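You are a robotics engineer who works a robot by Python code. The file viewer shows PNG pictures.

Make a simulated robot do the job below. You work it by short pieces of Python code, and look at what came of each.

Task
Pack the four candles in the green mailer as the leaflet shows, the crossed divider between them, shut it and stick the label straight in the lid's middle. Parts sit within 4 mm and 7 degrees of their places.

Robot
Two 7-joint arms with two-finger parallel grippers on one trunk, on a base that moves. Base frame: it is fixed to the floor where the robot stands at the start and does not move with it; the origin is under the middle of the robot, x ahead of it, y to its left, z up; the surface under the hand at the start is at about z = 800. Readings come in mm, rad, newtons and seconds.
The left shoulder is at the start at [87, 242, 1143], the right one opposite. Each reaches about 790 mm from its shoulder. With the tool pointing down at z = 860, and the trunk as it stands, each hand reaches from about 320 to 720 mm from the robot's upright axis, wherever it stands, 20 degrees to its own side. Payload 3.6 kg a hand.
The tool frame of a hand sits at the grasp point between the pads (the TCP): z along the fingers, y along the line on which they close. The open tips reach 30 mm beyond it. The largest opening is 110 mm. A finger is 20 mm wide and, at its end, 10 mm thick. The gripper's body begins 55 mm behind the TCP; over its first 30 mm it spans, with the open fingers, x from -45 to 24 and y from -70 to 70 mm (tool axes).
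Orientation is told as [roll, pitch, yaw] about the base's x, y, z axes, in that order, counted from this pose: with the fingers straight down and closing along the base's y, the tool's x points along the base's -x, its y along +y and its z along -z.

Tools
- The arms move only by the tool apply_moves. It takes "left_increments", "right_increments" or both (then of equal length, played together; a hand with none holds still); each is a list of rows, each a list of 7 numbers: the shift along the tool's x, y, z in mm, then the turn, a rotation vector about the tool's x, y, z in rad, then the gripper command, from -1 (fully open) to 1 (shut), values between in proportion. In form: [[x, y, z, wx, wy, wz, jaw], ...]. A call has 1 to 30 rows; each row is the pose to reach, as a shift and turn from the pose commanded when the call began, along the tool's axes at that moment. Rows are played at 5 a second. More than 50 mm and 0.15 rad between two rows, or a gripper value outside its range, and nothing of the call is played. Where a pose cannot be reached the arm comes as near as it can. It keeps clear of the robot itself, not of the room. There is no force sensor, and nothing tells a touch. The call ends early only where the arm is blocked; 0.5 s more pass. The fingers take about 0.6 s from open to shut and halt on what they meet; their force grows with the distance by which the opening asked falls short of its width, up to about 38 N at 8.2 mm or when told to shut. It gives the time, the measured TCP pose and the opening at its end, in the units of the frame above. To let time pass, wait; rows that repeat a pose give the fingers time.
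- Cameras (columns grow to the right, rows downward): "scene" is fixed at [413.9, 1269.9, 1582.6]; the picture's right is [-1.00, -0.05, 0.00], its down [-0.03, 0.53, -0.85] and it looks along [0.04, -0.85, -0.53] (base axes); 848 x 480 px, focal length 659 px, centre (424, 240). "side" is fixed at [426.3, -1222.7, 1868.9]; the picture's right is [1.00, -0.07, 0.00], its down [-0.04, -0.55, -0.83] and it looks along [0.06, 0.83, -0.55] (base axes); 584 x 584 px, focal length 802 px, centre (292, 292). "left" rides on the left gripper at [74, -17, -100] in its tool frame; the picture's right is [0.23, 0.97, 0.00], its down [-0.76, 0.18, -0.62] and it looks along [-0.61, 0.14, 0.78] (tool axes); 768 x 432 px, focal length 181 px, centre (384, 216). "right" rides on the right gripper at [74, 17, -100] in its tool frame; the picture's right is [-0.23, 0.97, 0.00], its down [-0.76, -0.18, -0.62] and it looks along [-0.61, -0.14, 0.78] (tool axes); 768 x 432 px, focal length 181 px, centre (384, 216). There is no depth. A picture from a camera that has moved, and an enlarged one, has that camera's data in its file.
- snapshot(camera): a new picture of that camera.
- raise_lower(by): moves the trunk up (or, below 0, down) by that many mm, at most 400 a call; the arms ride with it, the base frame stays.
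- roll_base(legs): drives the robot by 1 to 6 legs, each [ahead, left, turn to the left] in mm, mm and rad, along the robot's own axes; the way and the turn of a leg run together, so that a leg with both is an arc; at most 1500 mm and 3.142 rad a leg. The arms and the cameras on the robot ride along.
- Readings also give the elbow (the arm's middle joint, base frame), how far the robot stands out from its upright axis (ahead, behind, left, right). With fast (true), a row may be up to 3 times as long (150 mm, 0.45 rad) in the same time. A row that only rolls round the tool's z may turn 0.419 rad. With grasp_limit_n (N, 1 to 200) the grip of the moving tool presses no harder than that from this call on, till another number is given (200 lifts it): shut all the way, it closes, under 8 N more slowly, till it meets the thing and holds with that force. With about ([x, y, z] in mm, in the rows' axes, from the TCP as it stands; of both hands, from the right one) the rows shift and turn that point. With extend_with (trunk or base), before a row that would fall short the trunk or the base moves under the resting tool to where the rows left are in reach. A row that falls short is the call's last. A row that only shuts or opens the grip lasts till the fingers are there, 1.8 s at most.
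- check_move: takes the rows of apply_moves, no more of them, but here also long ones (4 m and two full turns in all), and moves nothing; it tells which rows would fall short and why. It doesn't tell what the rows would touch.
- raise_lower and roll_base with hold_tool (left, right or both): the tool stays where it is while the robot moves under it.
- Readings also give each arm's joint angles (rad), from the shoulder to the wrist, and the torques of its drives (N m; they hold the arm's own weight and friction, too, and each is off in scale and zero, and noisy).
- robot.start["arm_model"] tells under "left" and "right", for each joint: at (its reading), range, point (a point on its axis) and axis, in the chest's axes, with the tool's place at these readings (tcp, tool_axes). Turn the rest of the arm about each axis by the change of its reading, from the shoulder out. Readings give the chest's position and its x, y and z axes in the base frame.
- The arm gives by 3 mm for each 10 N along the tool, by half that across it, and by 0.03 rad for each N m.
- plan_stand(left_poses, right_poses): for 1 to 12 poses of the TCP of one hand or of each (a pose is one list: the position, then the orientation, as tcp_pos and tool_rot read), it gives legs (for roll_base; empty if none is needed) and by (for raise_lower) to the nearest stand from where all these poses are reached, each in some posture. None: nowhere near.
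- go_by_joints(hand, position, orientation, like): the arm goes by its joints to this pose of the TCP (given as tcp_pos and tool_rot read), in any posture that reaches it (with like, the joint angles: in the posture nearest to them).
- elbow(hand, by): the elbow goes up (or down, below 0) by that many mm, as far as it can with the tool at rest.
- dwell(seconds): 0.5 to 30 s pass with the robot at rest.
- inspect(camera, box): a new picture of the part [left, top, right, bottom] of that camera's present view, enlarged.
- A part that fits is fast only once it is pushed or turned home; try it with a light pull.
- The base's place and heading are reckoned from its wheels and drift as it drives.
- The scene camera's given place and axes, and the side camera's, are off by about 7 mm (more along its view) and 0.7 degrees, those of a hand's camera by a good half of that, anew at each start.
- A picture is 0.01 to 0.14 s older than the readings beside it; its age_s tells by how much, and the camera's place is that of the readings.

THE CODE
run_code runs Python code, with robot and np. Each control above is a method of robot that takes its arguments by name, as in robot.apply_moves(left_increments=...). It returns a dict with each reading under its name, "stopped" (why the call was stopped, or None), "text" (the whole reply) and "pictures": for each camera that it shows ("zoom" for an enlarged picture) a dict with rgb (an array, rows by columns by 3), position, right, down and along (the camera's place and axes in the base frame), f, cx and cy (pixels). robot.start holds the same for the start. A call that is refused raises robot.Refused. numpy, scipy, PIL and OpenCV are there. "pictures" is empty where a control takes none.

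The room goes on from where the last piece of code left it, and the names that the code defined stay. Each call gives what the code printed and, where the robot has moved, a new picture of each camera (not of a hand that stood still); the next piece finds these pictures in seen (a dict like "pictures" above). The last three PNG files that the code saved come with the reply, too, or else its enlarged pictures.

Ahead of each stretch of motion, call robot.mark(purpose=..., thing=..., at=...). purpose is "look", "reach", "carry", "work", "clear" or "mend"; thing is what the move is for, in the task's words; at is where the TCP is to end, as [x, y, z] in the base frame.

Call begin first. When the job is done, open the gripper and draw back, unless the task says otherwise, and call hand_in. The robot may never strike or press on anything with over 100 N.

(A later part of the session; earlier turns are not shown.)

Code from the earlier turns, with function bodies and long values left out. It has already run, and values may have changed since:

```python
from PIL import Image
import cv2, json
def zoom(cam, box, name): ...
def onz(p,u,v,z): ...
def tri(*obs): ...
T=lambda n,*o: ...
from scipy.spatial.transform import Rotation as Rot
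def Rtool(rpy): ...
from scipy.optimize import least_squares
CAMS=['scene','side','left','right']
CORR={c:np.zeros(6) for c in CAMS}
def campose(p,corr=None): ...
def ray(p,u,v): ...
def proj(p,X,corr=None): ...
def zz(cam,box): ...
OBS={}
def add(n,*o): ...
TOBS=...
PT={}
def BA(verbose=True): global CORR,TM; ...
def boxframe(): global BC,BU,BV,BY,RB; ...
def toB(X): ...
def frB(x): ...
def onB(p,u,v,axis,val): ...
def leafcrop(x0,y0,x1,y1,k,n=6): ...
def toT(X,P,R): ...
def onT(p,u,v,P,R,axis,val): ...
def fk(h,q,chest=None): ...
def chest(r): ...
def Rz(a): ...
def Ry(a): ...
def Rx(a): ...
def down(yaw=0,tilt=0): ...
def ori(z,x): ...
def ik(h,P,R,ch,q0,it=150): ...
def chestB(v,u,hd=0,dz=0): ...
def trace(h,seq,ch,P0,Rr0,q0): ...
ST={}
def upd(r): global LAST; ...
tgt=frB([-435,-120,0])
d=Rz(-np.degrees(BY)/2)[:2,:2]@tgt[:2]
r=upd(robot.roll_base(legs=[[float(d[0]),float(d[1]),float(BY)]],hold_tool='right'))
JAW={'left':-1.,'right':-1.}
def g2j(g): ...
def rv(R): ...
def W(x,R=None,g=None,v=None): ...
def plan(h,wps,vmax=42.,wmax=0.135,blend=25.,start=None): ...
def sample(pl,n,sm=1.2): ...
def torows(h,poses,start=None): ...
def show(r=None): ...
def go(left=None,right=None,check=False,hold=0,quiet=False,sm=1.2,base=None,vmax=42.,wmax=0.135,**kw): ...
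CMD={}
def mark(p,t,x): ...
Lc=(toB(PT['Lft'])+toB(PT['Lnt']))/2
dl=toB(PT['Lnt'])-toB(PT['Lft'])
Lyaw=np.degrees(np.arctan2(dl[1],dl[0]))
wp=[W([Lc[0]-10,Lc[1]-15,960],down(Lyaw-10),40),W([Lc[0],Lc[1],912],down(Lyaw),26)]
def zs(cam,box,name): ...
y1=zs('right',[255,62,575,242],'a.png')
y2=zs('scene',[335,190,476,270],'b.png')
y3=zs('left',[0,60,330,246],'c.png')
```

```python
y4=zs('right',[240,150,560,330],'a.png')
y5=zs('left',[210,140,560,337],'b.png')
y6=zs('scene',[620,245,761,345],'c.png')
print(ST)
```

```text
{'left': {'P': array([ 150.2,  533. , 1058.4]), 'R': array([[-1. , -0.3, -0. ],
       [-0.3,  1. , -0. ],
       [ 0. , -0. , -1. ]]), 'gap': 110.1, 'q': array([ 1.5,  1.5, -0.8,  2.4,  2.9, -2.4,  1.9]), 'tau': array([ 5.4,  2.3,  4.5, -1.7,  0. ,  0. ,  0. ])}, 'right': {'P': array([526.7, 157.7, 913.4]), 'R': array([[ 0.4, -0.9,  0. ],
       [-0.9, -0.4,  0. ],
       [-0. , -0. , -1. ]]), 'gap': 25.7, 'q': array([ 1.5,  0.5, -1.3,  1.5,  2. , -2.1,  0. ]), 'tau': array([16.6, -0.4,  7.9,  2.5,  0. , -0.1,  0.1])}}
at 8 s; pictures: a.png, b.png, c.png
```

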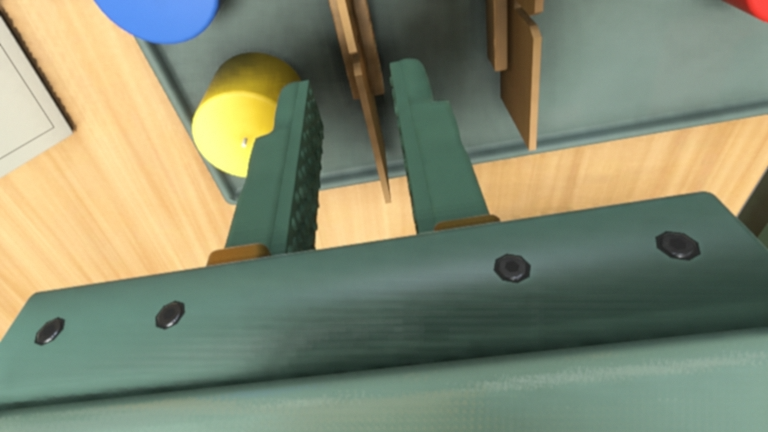

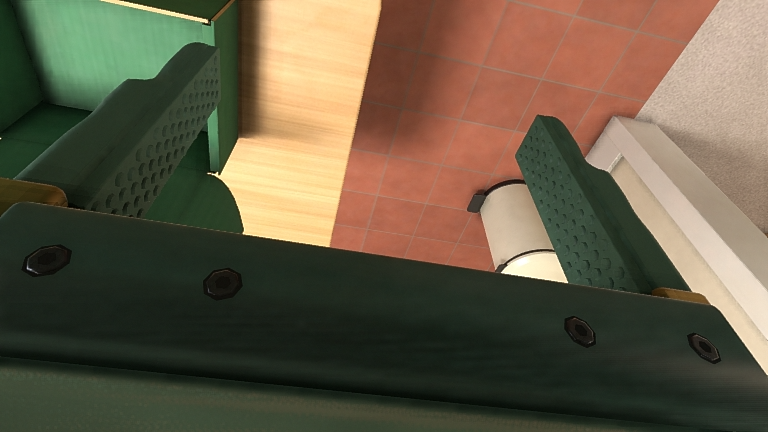

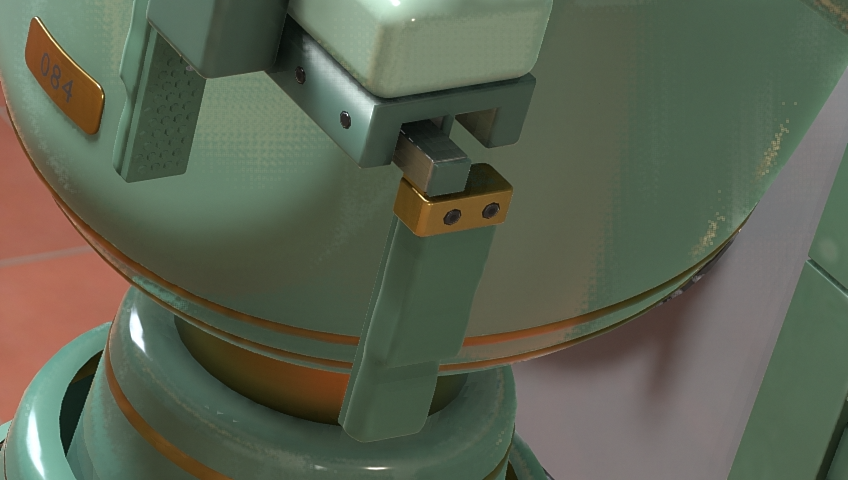

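```python
CORR['ep']=np.zeros(3)
def ep0(corr):
    e=(corr or CORR)['ep'];return Rot.from_euler('z',e[2]).as_matrix(),np.array([e[0],e[1],0])
def campose(p,corr=None):
    k=(corr or CORR)[p['cam']]
    if '_R' not in p:
        R=np.array([p['right'],p['down'],p['along']],float).T
        U,_,Vt=np.linalg.svd(R);p['_R']=U@Vt
    R=p['_R'];o=np.array(p['position'],float)+R@k[3:];R=R@Rot.from_rotvec(k[:3]).as_matrix()
    if p['cam'] in CAMS[:2] or not p.get('ep'):
        E,t=ep0(corr);o=E@o+t;R=E@R
    return o,R
add('blue',(y1,110,196),(y3,297,382),(y2,185,333))
add('yellow',(y1,208,354),(y2,277,446))
add('red',(y3,81,94))
add('white',(y2,101,165))
add('Lft',(y1,267,29),(y3,191,320))
add('Lnt',(y1,352,413),(y3,395,338))
add('Lnb',(y3,438,308))
add('Sft',(y1,511,38),(y3,132,242),(y2,549,236))
add('Snt',(y1,496,361),(y3,310,261))
add('bFR',(y3,386,137)); add('bFL',(y5,212,22)); add('bBL',(y5,219,174))
add('notchR',(y3,540,173));add('notchL',(y3,577,180))
TOBS=[t[:5]+(t[5],t[6],t[7]) for t in TOBS]
def tm_(p,h,u,v,k,s): TOBS.append((p,u,v,p['ST'][h]['P'],p['ST'][h]['R'],k,s,p['ST'][h]['gap']))
for (u,v),s in zip(((296,97.5),(360,86.5),(512,59.5),(572,48)),((-1,-1,1),(-1,-1,0),(-1,1,0),(-1,1,1))): tm_(y2,'right',u,v,'rail',s)
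for (u,v),s in zip(((49.5,331),(170,315),(512.5,268.5),(678,245.5)),((1,-1,1),(1,-1,0),(1,1,0),(1,1,1))): tm_(y4,'right',u,v,'rail',s)
for (u,v),s in zip(((47,261),(222.5,284),(580.5,331.5),(704,348)),((1,-1,1),(1,-1,0),(1,1,0),(1,1,1))): tm_(y5,'left',u,v,'rail',s)
tm_(y6,'left',300,75,'rail',(-1,1,0));tm_(y6,'left',345.5,119.5,'rail',(-1,1,1));tm_(y6,'left',472,213.5,'scr',1);tm_(y6,'left',390,438,'tip',1)
tm_(y4,'right',309,81,'pad',(1,-1));tm_(y4,'right',390,63,'pad',(1,1));tm_(y5,'left',220,48,'pad',(1,-1));tm_(y5,'left',538,115,'pad',(1,1));tm_(y5,'left',515,155,'pad',(-1,1))
TM=np.array([9.3,29.3,16,-49,23,25,47,-68,9.5,29.5])
def toolpt(k,s,g,tm):
    if k=='tip': return [0,s*(g/2+tm[0]),tm[1]]
    if k=='scr': return [0,s*(g/2+tm[2]),tm[3]]
    if k=='rail': return [s[0]*tm[4],s[1]*tm[5+s[2]],tm[7]]
    if k=='pad': return [s[0]*tm[8],s[1]*g/2,tm[9]]
def BA(verbose=True):
    global CORR,TM
    names=[n for n in OBS if len(OBS[n])>1];NT=10;o0=27+NT
    x0=np.concatenate([CORR[c] for c in CAMS+['ep']]+[TM]+[tri(*OBS[n])[0] for n in names])
    def res(x,det=False):
        corr={c:x[6*i:6*i+6] for i,c in enumerate(CAMS)};corr['ep']=x[24:27];r=[];D=[];cache={}
        for c in CAMS:
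            s=np.array([.009]*3+[5,5,12]) if c in CAMS[:2] else np.array([.005]*3+[2.5,2.5,4])
            r+=list(corr[c]/s)
        r+=list(corr['ep']/[3,3,.005])
        tm=x[27:o0]; r+=list((tm-[9.3,29.3,16,-49,23,25,47,-68,9.5,29.7])/[1,.7,10,10,5,5,5,5,.5,.5])
        E,t=ep0(corr)
        def e(p,u,v,X,n,s0=0.6):
            if id(p) not in cache: cache[id(p)]=campose(p,corr)
            o,R=cache[id(p)];Y=(X-o)@R;dist=Y[2]
            mm=(Y[:2]/Y[2]-[(u-p['cx'])/p['f'],(v-p['cy'])/p['f']])*dist
            if det: D.append((n,p['cam'],p.get('ep',0),mm.round(1).tolist()))
            return list(mm/np.hypot(s0,1.0*dist/p['f']))
        for i,n in enumerate(names):
            for p,u,v in OBS[n]: r+=e(p,u,v,x[o0+3*i:o0+3+3*i],n)
        for p,u,v,P,R,k,s,g in TOBS:
            X=P+R@np.array(toolpt(k,s,g,tm))
            if not p.get('ep'): X=E@X+t
            r+=e(p,u,v,X,k,0.2 if (p['cam'] in CAMS[2:] and np.linalg.norm(P-p['position'])<130) else 0.6)
        return D if det else np.array(r)
    s=least_squares(res,x0,loss='soft_l1',x_scale='jac',max_nfev=25)
    CORR={c:s.x[6*i:6*i+6] for i,c in enumerate(CAMS)};CORR['ep']=s.x[24:27];TM=s.x[27:o0]
    for i,n in enumerate(names): PT[n]=s.x[o0+3*i:o0+3+3*i]
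    for c in CAMS: print(c,np.degrees(CORR[c][:3]).round(2).tolist(),CORR[c][3:])
    print('ep',CORR['ep'][:2],np.degrees(CORR['ep'][2]),'tm',TM,'cost',s.cost)
    print([d for d in res(s.x,True) if np.abs(d[3]).max()>1.2])
    boxframe()
    if verbose:
        for n in names: print(n,toB(PT[n]))
import time;t0=time.time();BA();print(time.time()-t0);show()
```

```text
scene [-0.29, -0.38, -0.51] [-7.1 -6.5 14.9]
side [0.09, 0.07, -0.28] [0.7 1.  3.6]
left [-0.07, -0.57, 0.14] [ 0.4 -0.6  8.2]
right [0.16, -0.1, -0.3] [-3.7 -0.3 -0.3]
ep [-0.8  2.3] -0.07431066045217763 tm [  9.6  29.7  15.9 -48.5  23.2  25.1  45.7 -63.7   9.5  29.4] cost 36.65204309519551
[('yellow', 'left', 0, [-0.8, 1.8]), ('white', 'right', 0, [0.0, 3.0]), ('Lnt', 'left', 1, [-1.7, -1.8]), ('Sft', 'right', 0, [-1.4, -0.3]), ('lab1', 'right', 0, [-1.5, -0.3]), ('lab4', 'left', 0, [0.1, 1.8])]
box [336.4 369.6 862.6] 18.15094946785851 198.09301070567963 148.0372963145296
yellow [ 169.3 -224.4  853.7]
blue [ 186.1 -297.3  854.5]
red [ -55.4 -277.4  853.9]
white [ 194.7 -416.9  853.1]
Lft [ 122.8 -337.3  855.8]
Lnt [ 105.9 -180.9  854.2]
Lnb [ 105.8 -180.6  808.1]
Sft [  51.7 -326.8  855.4]
Snt [  38.8 -206.7  854.8]
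bFR [-73.9 -98.8 862.1]
bFL [-74.1  98.9 863.2]
bBL [ 74.1  99.2 862.7]
bBR [ 74.  -99.3 862.5]
notchR [-72.2 -10.7 861.9]
notchL [-72.4  10.9 860.9]
wingLtop [ 72.6 138.4 979.4]
lab1 [ 110.7 -448.3  882.4]
lab2 [ 100.5 -373.4  882.2]
lab3 [ -11.8 -388.9  883. ]
lab4 [  -1.2 -464.1  882.9]
8.937609672546387
left B [-126.   213.3 1058.4] z [-0.002, -0.002, -1.0] x [-1.0, -0.0, 0.002] gap 110.1 q [1.48, 1.48, -0.81, 2.44, 2.87, -2.44, 1.95] elb [-296.  426. 1147.]
right B [ 114.8 -260.6  913.4] z [0.003, 0.001, -1.0] x [0.111, -0.994, -0.001] gap 25.7 q [1.5, 0.48, -1.31, 1.52, 2.05, -2.09, 0.02] elb [ -67. -488. 1076.]
t 7.8 stopped None
at 8 s; pictures: none, as the robot has not moved
```

```python
a=onB(y1,267,29,2,855);b=onB(y1,352,413,2,855);print(a,b,(a+b)/2,np.degrees(np.arctan2(*(b-a)[1::-1])),onB(y1,317,265,2,853))
Lc=np.array([114.2,-259.1]);Lyaw=96.2
mark('reach','long divider strip',[*Lc,862])
go(right=[W([*Lc,862],down(Lyaw),18,v=30)])
go(right=[W([*Lc,862],down(Lyaw),0)],hold=1)
```

```text
[ 121.8 -337.2  855. ] [ 106.2 -181.3  855. ] [ 114.  -259.2  855. ] 95.7212225806715 [ 115.3 -262.2  853. ]
["right joints allow a turn about the tool's z of: [3.142, -3.142]"]
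left B [-125.9  213.3 1058.4] z [0.0, -0.002, -1.0] x [-1.0, -0.0, 0.0] gap 110.1 q [1.48, 1.48, -0.81, 2.44, 2.87, -2.44, 1.95] elb [-296.  426. 1147.]
right B [ 113.8 -260.4  861.7] z [-0.004, 0.002, -1.0] x [0.109, -0.994, -0.002] gap 18.1 q [1.4, 0.47, -1.31, 1.48, 1.9, -1.99, -0.06] elb [ -75. -480. 1045.]
t 9.1 stopped None
["right joints allow a turn about the tool's z of: [3.142, -3.142]"]
left B [-126.   213.2 1058.4] z [-0.002, -0.002, -1.0] x [-1.0, -0.0, 0.002] gap 110.1 q [1.48, 1.48, -0.81, 2.44, 2.87, -2.44, 1.95] elb [-296.  426. 1147.]
right B [ 113.9 -258.9  862.2] z [0.004, -0.002, -1.0] x [0.11, -0.994, 0.002] gap 1.9 q [1.4, 0.46, -1.31, 1.48, 1.89, -1.99, -0.06] elb [ -73. -479. 1042.]
t 9.8 stopped None
at 10 s; pictures: scene, right, side
```

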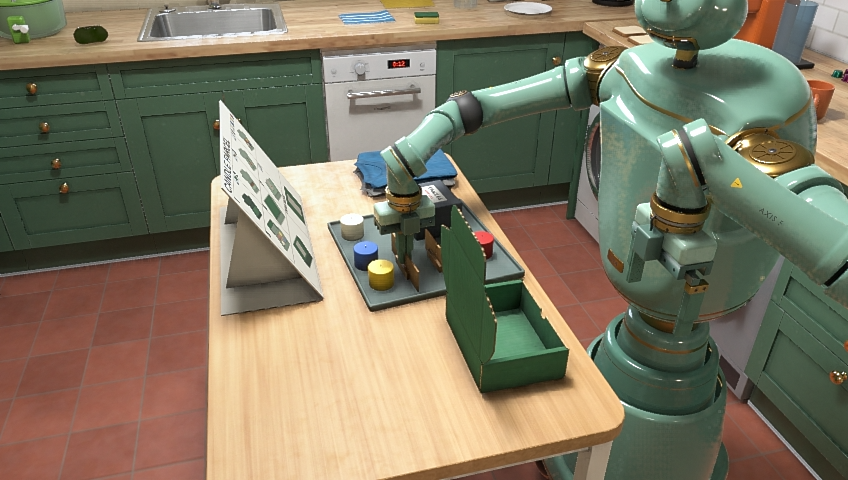

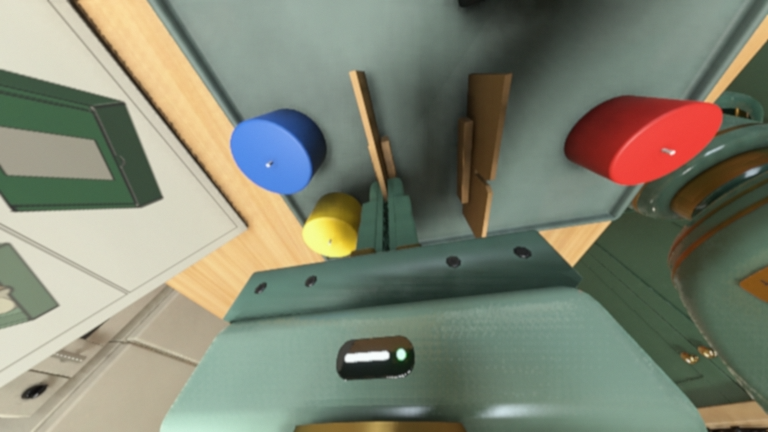

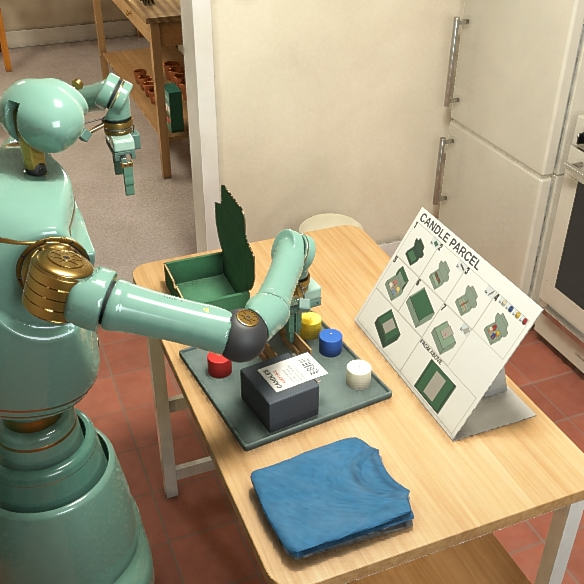

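```python
y7=zs('right',[215,40,535,260],'a.png')
GL=dict(ST['right'])
wp=[W([*Lc,905],down(Lyaw),v=35),W([90,-255,935],down(95)),W([-8,-225,938],down(90)),W([-6,-10,935],down(90)),W([-1,0,915],down(90)),W([0,0,872],down(90),v=30)]
go(right=wp,check=True)
mark('carry','long divider strip',[0,0,858])
go(right=wp)
```

```text
13 rows: every row is in reach
["right joints allow a turn about the tool's z of: [2.967, -3.665]"]
left B [-126.1  213.4 1058.4] z [0.0, -0.002, -1.0] x [-1.0, -0.0, 0.0] gap 110.1 q [1.48, 1.48, -0.81, 2.44, 2.86, -2.43, 1.94] elb [-294.  424. 1149.]
right B [  0.6   0.5 872.3] z [-0.003, -0.002, -1.0] x [-0.002, -1.0, 0.002] gap 2.2 q [1.49, -0.18, -1.52, 1.31, 1.93, -1.94, 0.53] elb [ -56. -282. 1063.]
t 12.8 stopped None
at 13 s; pictures: scene, right, side, a.png
```

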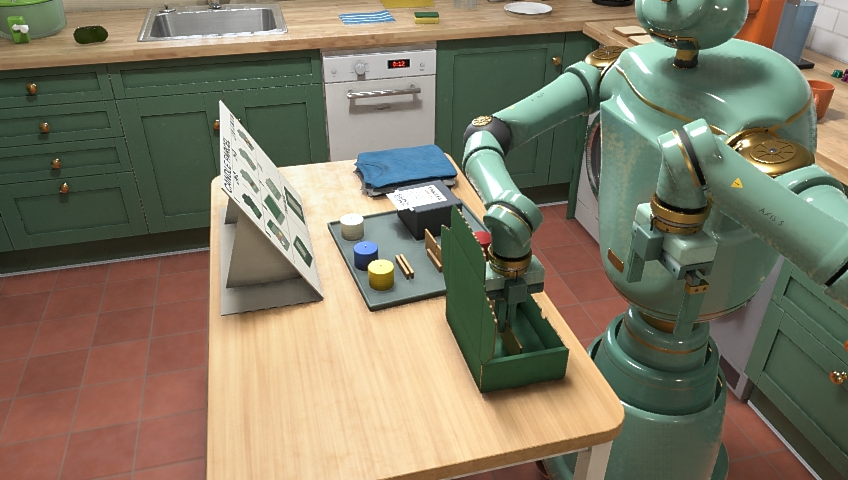

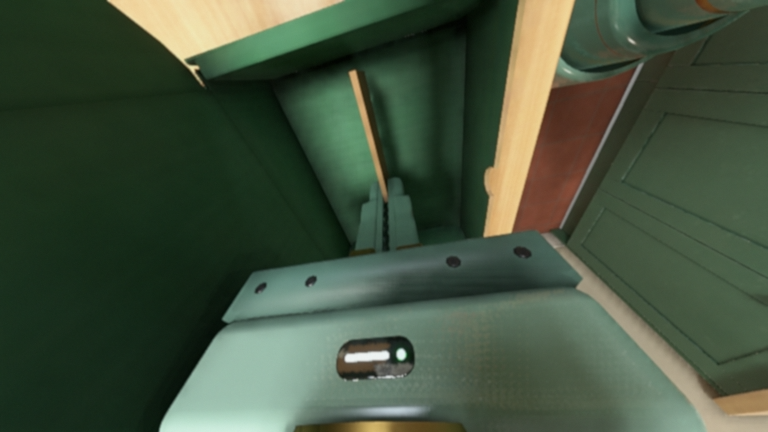

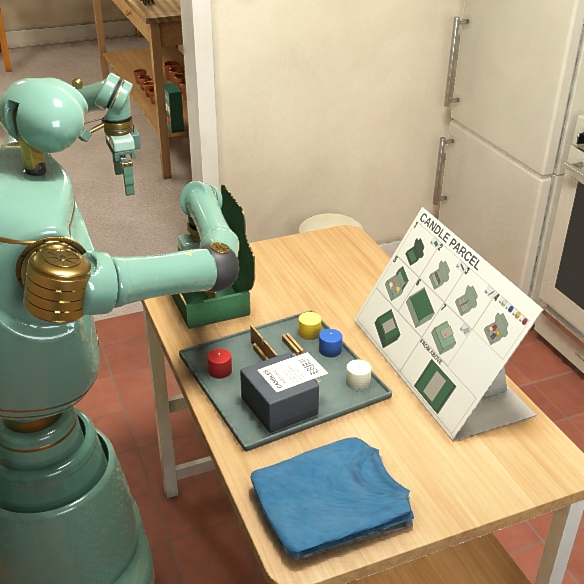

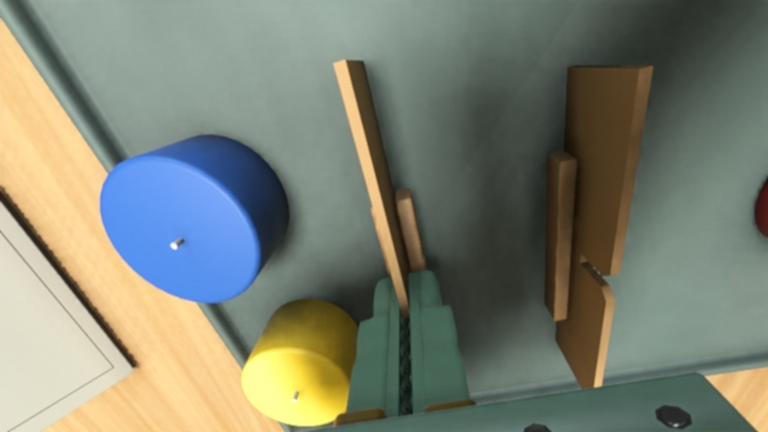

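```python
def overlay(p,name,pts=(),lines=()):
    im=p['rgb'].copy()
    for x in pts:
        u,v=proj(p,frB(x));cv2.circle(im,(int(round(u*8)),int(round(v*8))),20,(255,0,255),1,cv2.LINE_AA,3)
    for a,b in lines:
        A=proj(p,frB(a));B=proj(p,frB(b))
        if np.abs(np.r_[A,B]).max()<1e5: cv2.line(im,tuple((A*8).round().astype(int).tolist()),tuple((B*8).round().astype(int).tolist()),(255,255,0),1,cv2.LINE_AA,3)
    Image.fromarray(im).save(name)
BOXP=[[a*74,b*99,z] for a in(-1,1) for b in(-1,1) for z in(862.6,801)]+[[a*71,b*90,804] for a in(-1,1) for b in(-1,1)]+[[-72.3,-10.8,861.5],[-72.3,10.8,861.5]]
y8=zs('right',[170,0,570,225],'a.png');overlay(y8,'a.png',BOXP)
y9=zs('scene',[440,275,600,395],'b.png');overlay(y9,'b.png',BOXP)
y10=zs('side',[160,240,270,350],'c.png');overlay(y10,'c.png',BOXP)
add('blue',(y7,175,245));add('yellow',(y7,296,399));add('Lft',(y7,341,62));add('Sft',(y7,647,67));add('Snt',(y7,598,388))
```

```text
at 13 s; pictures: a.png, b.png, c.png
```

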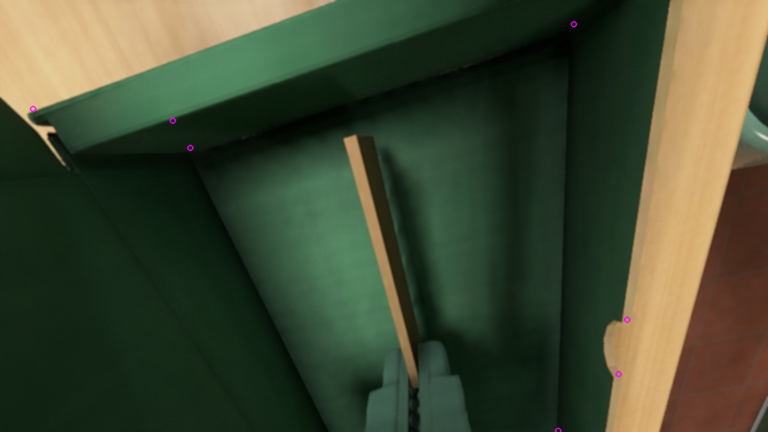

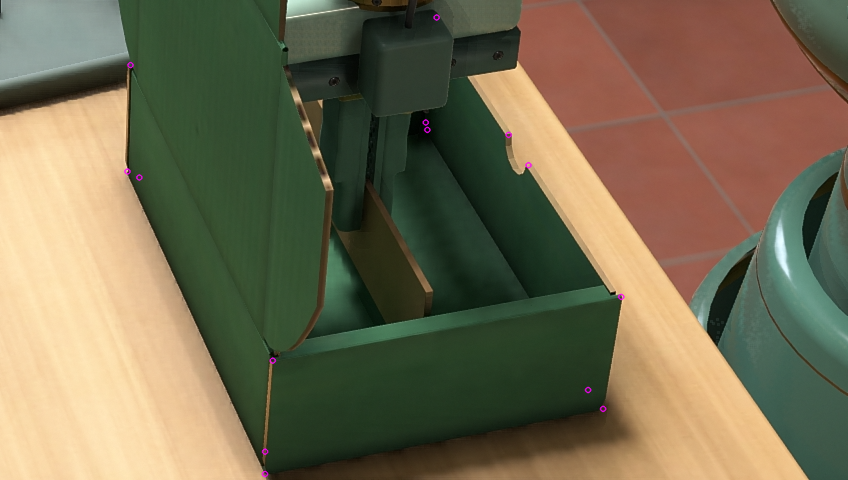

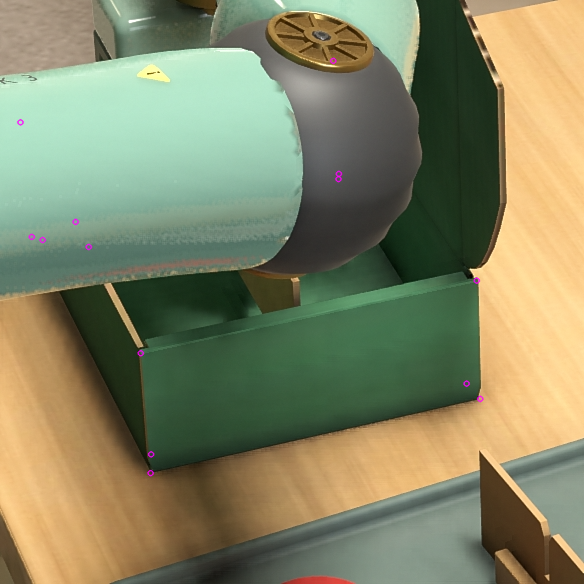

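```python
add('bBR',(y8,30,113),(y10,477,280));add('bFR',(y10,140,352));add('notchR',(y8,622,322));add('notchL',(y8,614,377))
add('bBRb',(y10,481,397),(y9,127,172));add('bFRb',(y10,150,472));add('Lheld',(y8,351,137),(y10,296,279))
tm_(y9,'right',334,82,'rail',(-1,-1,0));tm_(y9,'right',499,55,'rail',(-1,1,1))
BA(False);show()
print(toB(PT['Lheld']),toB(PT['bBRb']),toB(PT['Lft']),toB(PT['Lnb']),toB(PT['Sft']),toB(PT['Snt']),onB(y9,429,292,2,toB(PT['Lheld'])[2]))
print('floor',onB(y8,196,156,0,71),onB(y8,568,50,0,-71),onB(y8,562,300,0,-71),onB(y9,480,218,0,-71),onB(y10,400,281,0,71))
print('strip bottom',onB(y9,384,323,0,2),onB(y8,372,137,0,-1))
```

```text
scene [-0.32, -0.47, -0.44] [-5.2 -7.4 16.9]
side [0.17, 0.08, -0.36] [0.4 2.7 5.1]
left [-0.28, -0.55, 0.13] [ 0.4 -1.1  7.8]
right [-0.04, -0.04, -0.27] [-3.8 -0.8 -0.9]
ep [-0.8  2.7] -0.06692230257261318 tm [  9.3  29.7  15.5 -48.4  23.5  25.2  45.9 -63.8   9.6  29.4] cost 64.32779888442883
[('yellow', 'left', 0, [-0.8, 1.4]), ('yellow', 'right', 1, [0.0, 1.4]), ('blue', 'right', 1, [-0.5, 1.6]), ('white', 'right', 0, [0.1, 2.6]), ('Lft', 'right', 1, [-1.6, 1.1]), ('Lft', 'right', 1, [0.4, -3.7]), ('Lnt', 'left', 1, [-1.9, -2.3]), ('Sft', 'right', 1, [-0.4, 1.4]), ('Sft', 'right', 1, [2.0, -2.0]), ('Snt', 'left', 1, [-0.2, -1.3]), ('Snt', 'right', 1, [-0.0, 6.5]), ('lab1', 'right', 0, [-1.4, -0.5]), ('lab4', 'left', 0, [0.1, 1.5])]
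box [336.7 370.2 863.4] 18.184607266842505 197.71544513039015 147.9490334886116
left B [-126.4  213.  1058.4] z [-0.0, -0.002, -1.0] x [-1.0, 0.0, 0.0] gap 110.1 q [1.48, 1.48, -0.81, 2.44, 2.86, -2.43, 1.94] elb [-294.  423. 1149.]
right B [  0.1  -0.  872.3] z [-0.003, -0.002, -1.0] x [-0.002, -1.0, 0.002] gap 2.2 q [1.49, -0.18, -1.52, 1.31, 1.93, -1.94, 0.53] elb [ -56. -283. 1063.]
t 12.8 stopped None
[  0.4 -77.4 868.3] [ 74.4 -98.4 801.9] [ 122.7 -337.2  856.4] [ 105.7 -180.7  808.8] [  51.6 -326.5  855.9] [  38.3 -207.   855. ] [  2.4  82.2 868.3]
floor [ 71.  -88.  801.4] [-71.  -85.  801.5] [-71.    2.7 805. ] [-71.  -25.7 802.9] [ 71.    0.2 802.5]
strip bottom [  2.   41.7 815.8] [ -1.  -77.2 827.8]
at 13 s; pictures: none, as the robot has not moved
```

```python
OBS['Snt']=OBS['Snt'][:-1];OBS['Lft']=OBS['Lft'][:-1]
BA(False)
go(right=[W([0,0,857],down(90),v=10)])
y11=zs('right',[170,0,570,225],'a.png')
```

```text
scene [-0.31, -0.46, -0.45] [-5.4 -7.2 17. ]
side [0.16, 0.08, -0.33] [0.6 2.5 5.2]
left [-0.27, -0.56, 0.13] [ 0.5 -1.1  7.8]
right [-0.02, -0.02, -0.28] [-3.8 -0.8 -0.8]
ep [-0.9  2.8] -0.07431139489977166 tm [  9.2  29.7  15.4 -48.3  23.6  25.2  45.8 -63.8   9.6  29.4] cost 50.490393801853465
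[('yellow', 'left', 0, [-0.7, 1.4]), ('yellow', 'right', 1, [0.0, 1.4]), ('blue', 'right', 1, [-0.5, 1.5]), ('white', 'right', 0, [-0.0, 2.6]), ('Lft', 'right', 1, [-1.3, 0.3]), ('Lft', 'left', 1, [0.2, -1.3]), ('Lnt', 'left', 1, [-1.7, -2.3]), ('Sft', 'right', 1, [-0.3, 1.4]), ('Sft', 'left', 1, [1.4, 0.6]), ('Sft', 'right', 1, [2.1, -2.0]), ('lab1', 'right', 0, [-1.5, -0.4]), ('lab4', 'left', 0, [0.1, 1.5])]
box [336.6 370.2 863.5] 18.177638027410715 197.6447002948058 147.93460428966532
["right joints allow a turn about the tool's z of: [2.967, -3.491]"]
left B [-126.4  212.9 1058.4] z [-0.0, -0.002, -1.0] x [-1.0, 0.0, 0.0] gap 110.1 q [1.48, 1.48, -0.81, 2.44, 2.86, -2.43, 1.94] elb [-294.  423. 1149.]
right B [  0.5   0.5 856.3] z [-0.003, -0.002, -1.0] x [-0.002, -1.0, 0.002] gap 2.2 q [1.46, -0.18, -1.53, 1.28, 1.88, -1.92, 0.5] elb [ -61. -279. 1055.]
t 13.7 stopped None
at 14 s; pictures: scene, right, side, a.png
```

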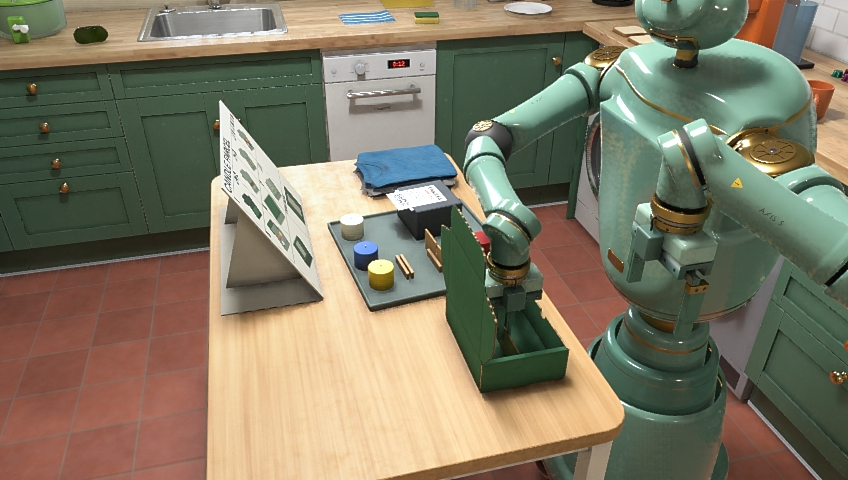

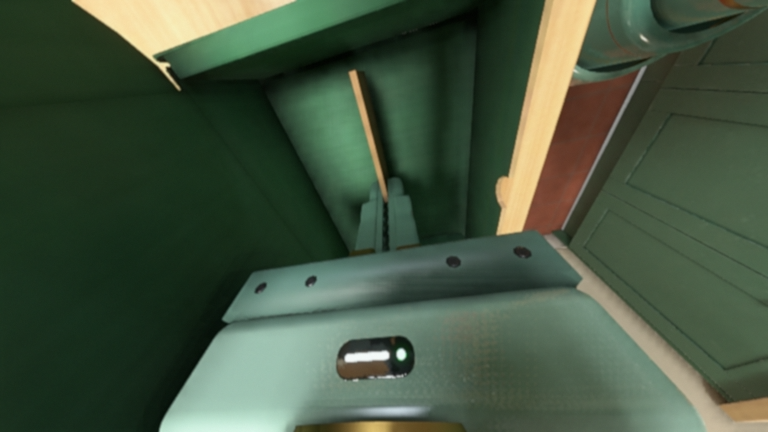

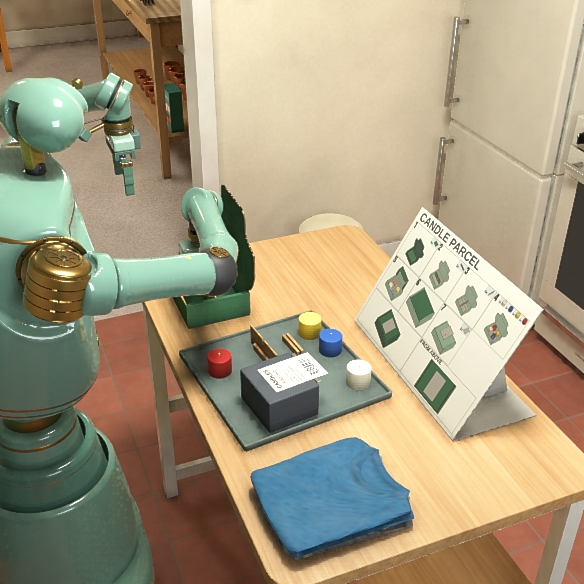

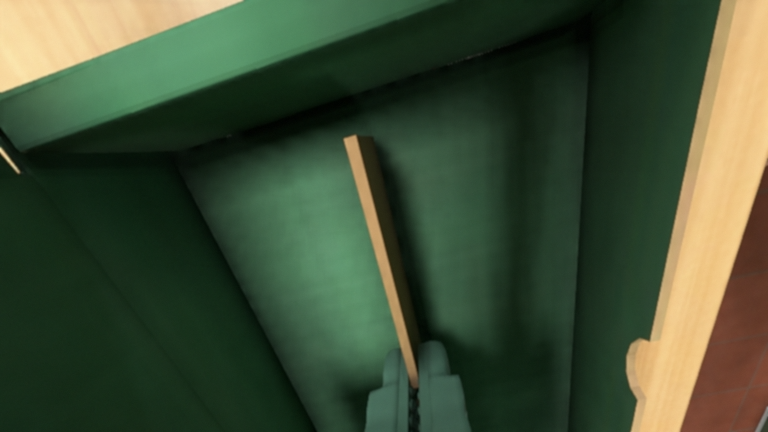

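```python
y12=zs('scene',[480,305,560,365],'a.png')
im=np.clip((y12['rgb']/255.)**0.6*255,0,255).astype(np.uint8);Image.fromarray(im).save('a.png')
y13=zs('left',[160,100,330,225],'b.png')
print(LAST['right_joint torques'])
```

```text
[14.0, -3.22, 7.7, 3.07, -0.1, 0.07, 0.09]
at 14 s; pictures: a.png, b.png
```

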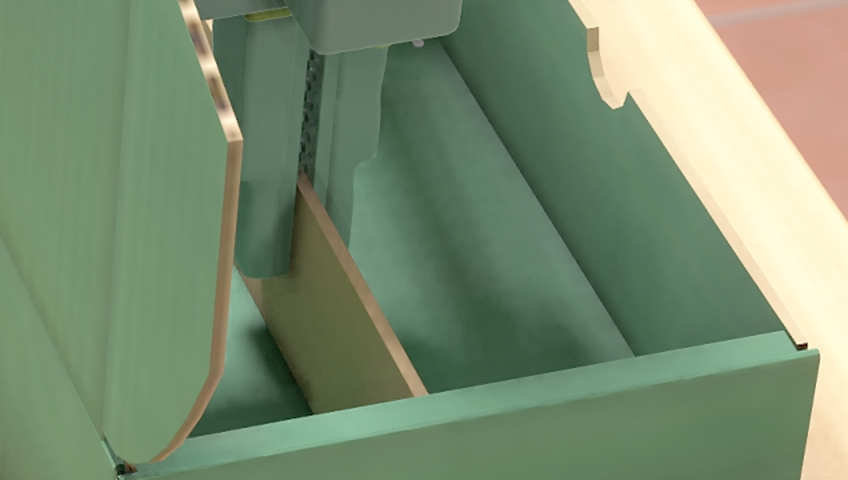

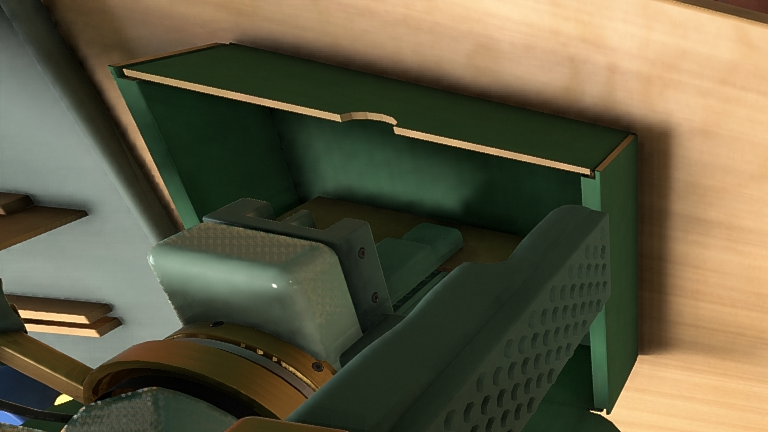

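```python
print('bottom',onB(y13,320,197,0,-1),onB(y13,517,235,0,-1),onB(y12,313,414,0,2),onB(y12,265,325,0,2))
print('floor',onB(y12,635,357,0,-71),onB(y12,445,55,0,-71),onB(y13,275,112,1,-90))
print('top',onB(y12,421,395,0,0.5),onB(y12,302,175,0,.5))
print('wall top in/out',onB(y12,795,345,2,863),onB(y12,805,343,2,863),onB(y12,630,92,2,863))
print('outer bottom',onB(y13,225,43,0,-74),onB(y13,636,134,0,-74))
print(TOBS[-1][3],[ (n,t) for n,t in (('872',y8['ST']['right']['tau']),('856',ST['right']['tau']))])
```

```text
bottom [ -1.  -73.5 808.3] [ -1.   31.3 806.7] [  2.   26.3 800. ] [  2.   -3.4 799.8]
floor [-71.   29.7 802.9] [-71.  -80.2 801.3] [-40.7 -90.  798.9]
top [  0.5  74.9 847.9] [  0.5   6.  849.8]
wall top in/out [-70.6  95.2 863. ] [-72.8  95.1 863. ] [-70.8  12.3 863. ]
outer bottom [-74.  -95.3 807.8] [-74.   99.2 805.2]
[336.8 370.2 872.3] [('872', array([14.3, -3.1,  7.8,  2.8, -0. ,  0.1,  0.1])), ('856', array([14. , -3.2,  7.7,  3.1, -0.1,  0.1,  0.1]))]
at 14 s; pictures: none, as the robot has not moved
```

```python
Sc=(toB(PT['Sft'])+toB(PT['Snt']))/2;ds=toB(PT['Snt'])-toB(PT['Sft']);Syaw=np.degrees(np.arctan2(ds[1],ds[0]));ds[2]=0;ds/=np.linalg.norm(ds);print(Sc,Syaw)
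Sg=(Sc+25*ds)[:2]
mark('clear','long divider strip',[0,0,910])
r=upd(robot.apply_moves(right_increments=[[0,0,0,0,0,0,g2j(g)] for g in(5,12,20)]));JAW['right']=g2j(20)
go(right=[W([0,0,905],down(90),22,v=30),W([-5,-15,920],down(90))],quiet=True)
y14=zs('right',[200,0,600,260],'a.png')
mark('reach','short divider strip',[*Sg,865])
go(right=[W([-5,-190,925],down(93)),W([*Sg,912],down(Syaw)),W([*Sg,897],down(Syaw),20)])
y15=zs('right',[255,42,575,222],'b.png')
y16=zs('side',[160,240,270,350],'c.png')
```

```text
[  45.  -266.7  855.6] 96.34013724951613
["right joints allow a turn about the tool's z of: [3.142, -4.014]"]
["right joints allow a turn about the tool's z of: [3.316, -3.665]"]
left B [-126.4  212.8 1058.5] z [-0.0, -0.002, -1.0] x [-1.0, 0.0, 0.0] gap 110.1 q [1.48, 1.48, -0.81, 2.44, 2.86, -2.43, 1.94] elb [-294.  423. 1149.]
right B [  42.3 -241.2  896.4] z [-0.003, 0.005, -1.0] x [0.11, -0.994, -0.005] gap 19.5 q [1.48, 0.55, -1.39, 1.82, 2.02, -2.03, 0.23] elb [ -76. -504. 1069.]
t 18.3 stopped None
at 18 s; pictures: scene, right, side, a.png, b.png, c.png
```

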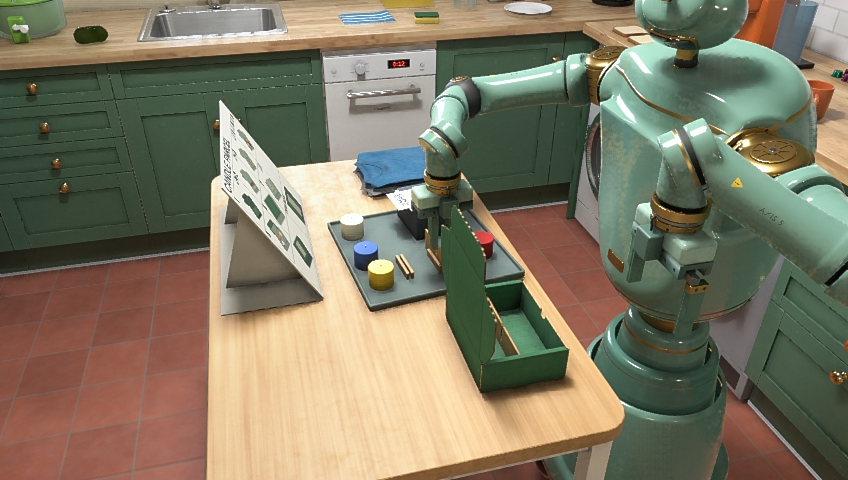

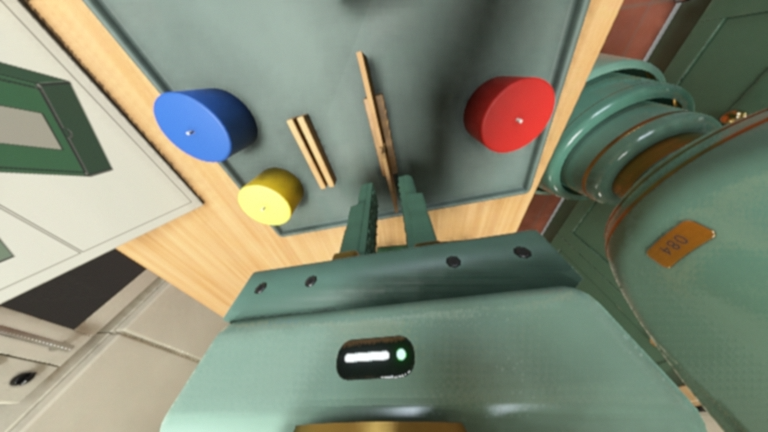

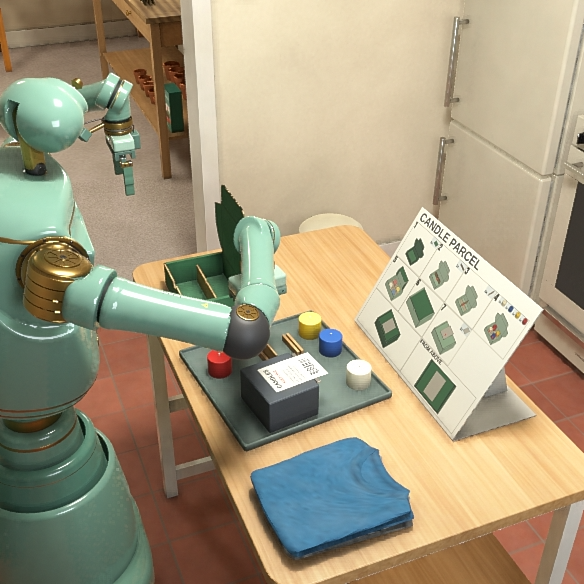

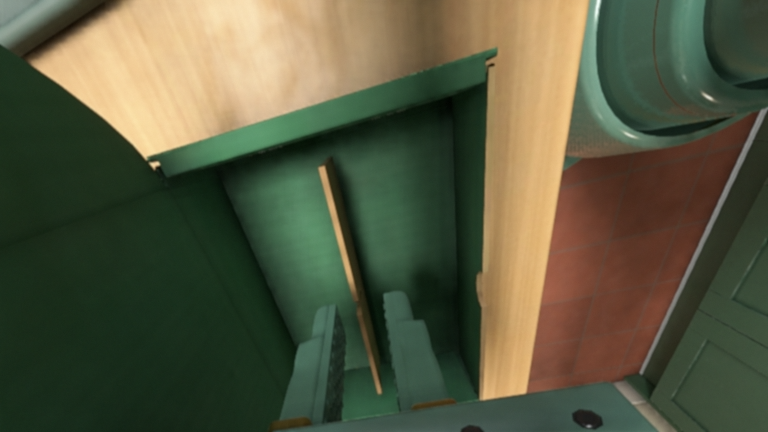

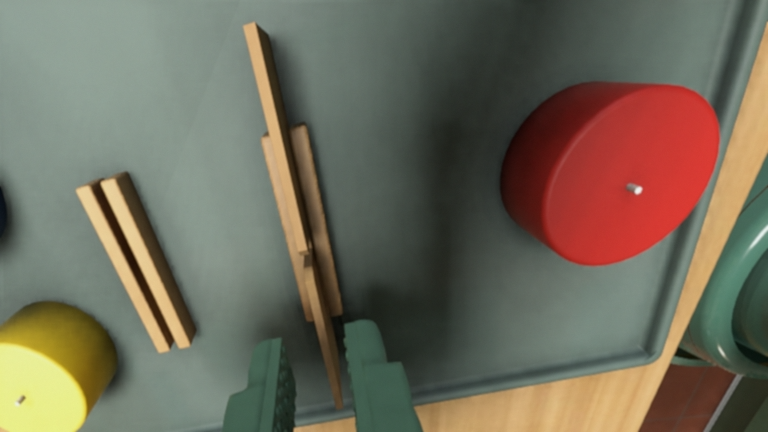

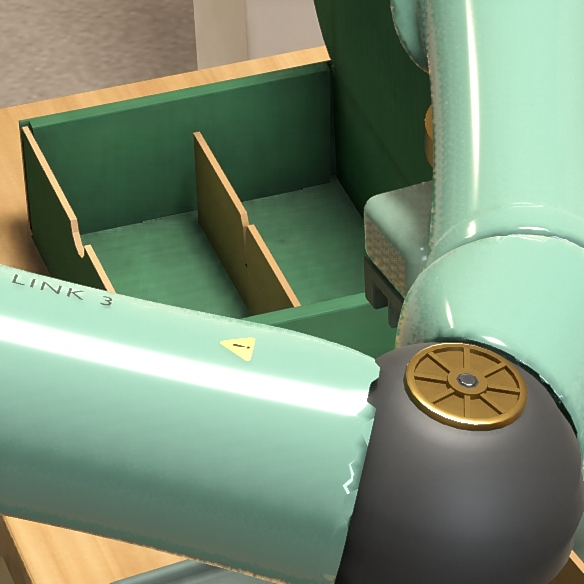

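```python
a=onB(y15,250,25,2,855.5);b=onB(y15,339,408,2,855.5);print(a,b,(a+b)/2,np.degrees(np.arctan2(*(b-a)[1::-1])),onB(y15,304,253,2,853))
add('Sft',(y15,250,25));add('Snt',(y15,339,408));add('red',(y15,638,190));add('yellow',(y15,19,403))
add('bBR',(y14,148,158));add('bFR',(y14,497,48));add('L2r',(y14,323,168));add('L2l',(y14,379,393),(y16,197,133));add('bFL',(y16,19,121))
y17=zs('scene',[475,285,575,365],'a.png')
y18=zs('left',[160,100,330,225],'b.png')
d=(b-a)/np.linalg.norm(b-a);Sg=((a+b)/2+25*d)[:2]*0.5+Sg*0.5;print(Sg)
go(right=[W([*Sg,865],down(Syaw),16,v=25)],quiet=True)
go(right=[W([*Sg,865],down(Syaw),0)],hold=1)
GS=dict(ST['right'])
y19=zs('right',[255,0,575,222],'c.png')
```

```text
[  51.5 -326.   855.5] [  38.6 -207.5  855.5] [  45.1 -266.8  855.5] 96.21177820979968 [  45.3 -270.1  853. ]
[  42.3 -241.9]
["right joints allow a turn about the tool's z of: [2.967, -3.491]"]
["right joints allow a turn about the tool's z of: [2.967, -3.491]"]
left B [-126.7  212.8 1058.5] z [-0.0, -0.002, -1.0] x [-1.0, 0.0, 0.0] gap 110.1 q [1.48, 1.48, -0.81, 2.44, 2.86, -2.43, 1.94] elb [-297.  426. 1149.]
right B [  40.8 -242.4  863.3] z [-0.002, 0.004, -1.0] x [0.116, -0.993, -0.004] gap 2.1 q [1.38, 0.54, -1.37, 1.8, 1.92, -2.0, 0.19] elb [ -87. -501. 1043.]
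t 20.0 stopped None
at 20 s; pictures: scene, right, side, a.png, b.png, c.png
```

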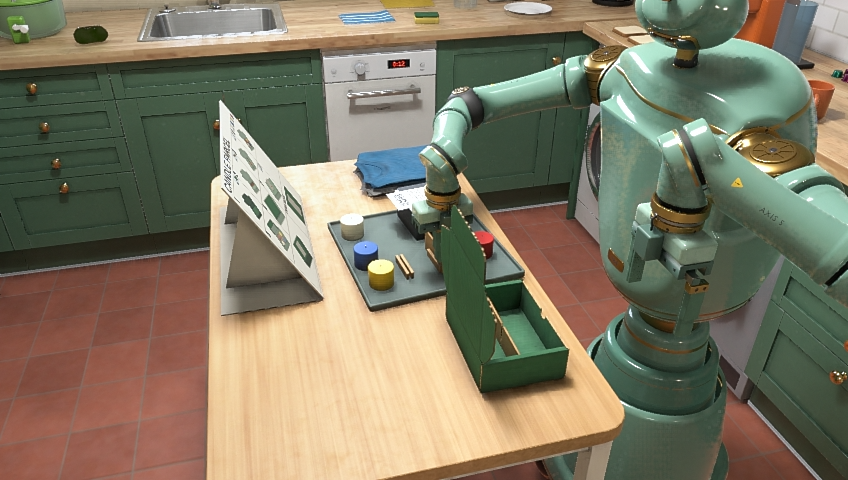

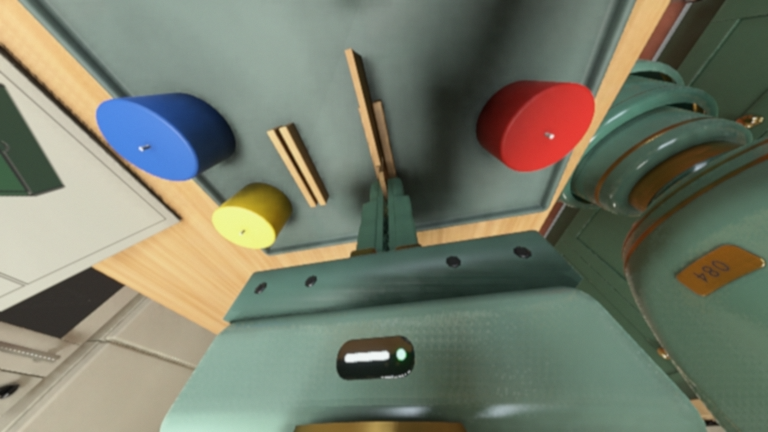

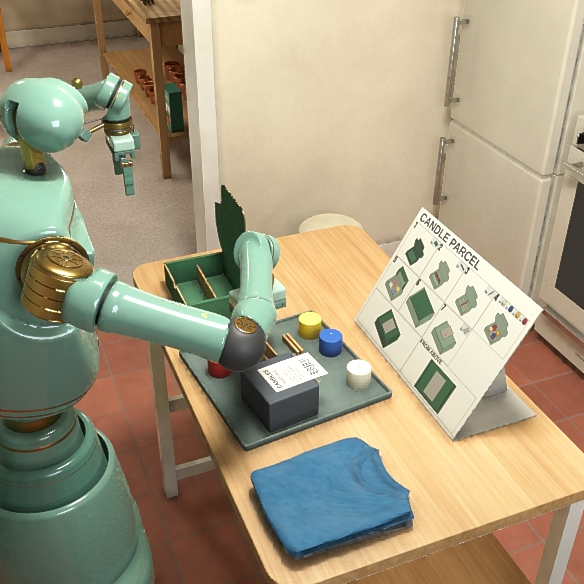

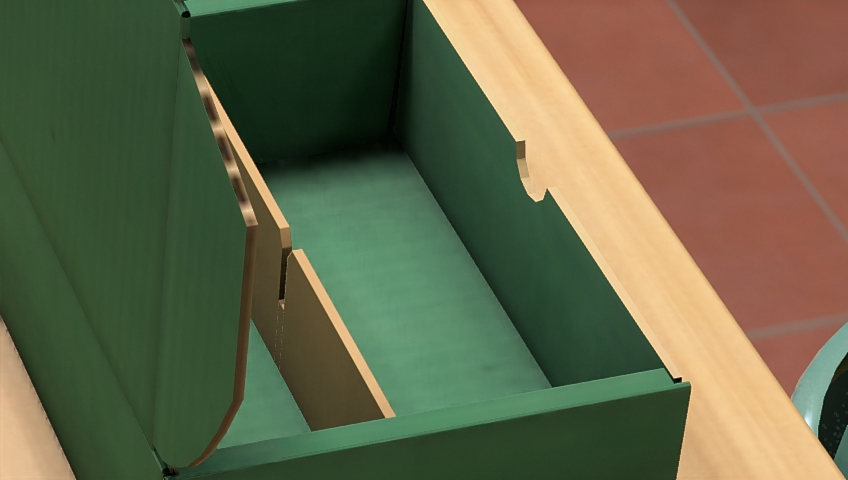

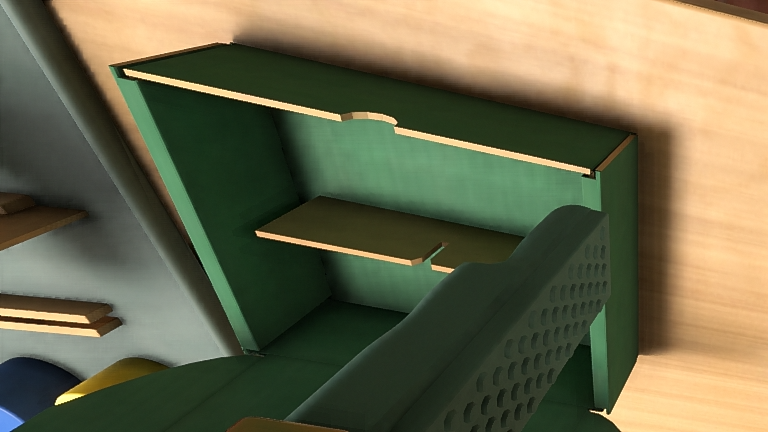

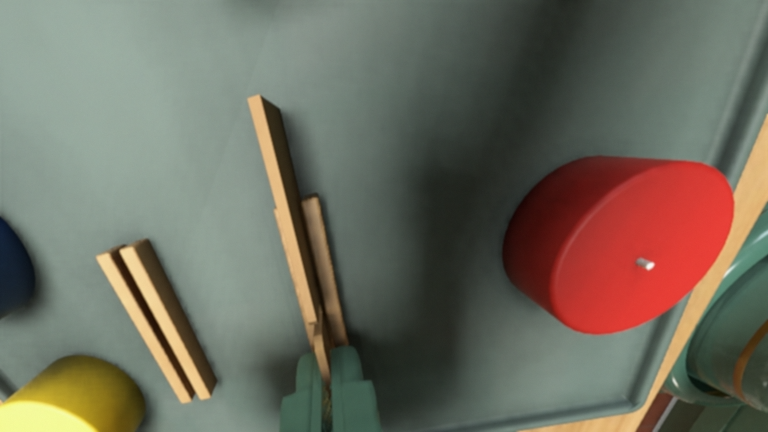

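```python
add('L2r',(y18,255,234));add('slotR',(y18,412,263),(y17,285,229),(y16,243,207));add('slotL',(y17,299,250),(y16,252,226));add('slotB',(y17,282,302),(y18,445,243))
add('bFR',(y18,109,66));add('notchR',(y18,341,119),(y17,521,141));add('notchL',(y18,396,128),(y17,551,188))
BA(False)
for n in('L2r','L2l','slotR','slotL','slotB'):print(n,toB(PT[n]))
HR=np.array([-20,-150,1000.]);RHR=ori((0,1,0),(-1,0,0));RHL=ori((0,-1,0),(-1,0,0))
HL=HR+[-46.7,62.3,0]
def slerp(A,B,s): return Rot.from_rotvec(rv(B@A.T)*s).as_matrix()@A
wr=[W([41,-242.4,905],down(Syaw),v=30),W([10,-230,965],slerp(down(Syaw),RHR,.3)),W(HR,RHR)]
wl=[W([-85,60,1020],slerp(down(0),RHL,.8),40),W(HL+[0,50,0],RHL,24)]
go(left=wl,right=wr,check=True)
```

```text
scene [-0.33, -0.46, -0.43] [-5.5 -7.5 16.9]
side [0.15, 0.09, -0.33] [0.1 2.4 5.3]
left [-0.32, -0.54, 0.14] [ 0.4 -1.2  7.7]
right [-0.02, -0.04, -0.26] [-3.8 -0.8 -1. ]
ep [-0.8  2.6] -0.06459349217623644 tm [  9.2  29.7  15.4 -48.3  23.6  25.2  45.9 -63.9   9.6  29.3] cost 68.76753707496022
[('yellow', 'right', 1, [0.2, 1.4]), ('blue', 'right', 1, [-0.4, 1.6]), ('blue', 'left', 1, [-0.2, -1.3]), ('white', 'right', 0, [-0.0, 2.5]), ('Lft', 'right', 1, [-1.4, 0.4]), ('Lft', 'left', 1, [0.0, -1.5]), ('Lnt', 'left', 1, [-1.8, -2.4]), ('Sft', 'right', 1, [-0.4, 1.8]), ('Sft', 'left', 1, [1.3, 0.5]), ('Sft', 'right', 1, [1.9, -1.6]), ('lab1', 'right', 0, [-1.4, -0.5]), ('lab4', 'left', 0, [0.1, 1.4]), ('slotR', 'scene', 1, [3.1, -1.8]), ('slotR', 'side', 1, [0.5, 2.1]), ('slotL', 'side', 1, [-3.1, -0.0])]
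box [336.7 370.2 863.5] 18.205296594920213 197.71018378110605 147.90280413158476
L2r [  1.6 -76.4 853.4]
L2l [  3.2  81.2 849.7]
slotR [  0.8   0.4 855.8]
slotL [  1.1   2.1 847.3]
slotB [  2.7   0.1 826.1]
19 rows: every row is in reach
at 20 s; pictures: scene, side
```

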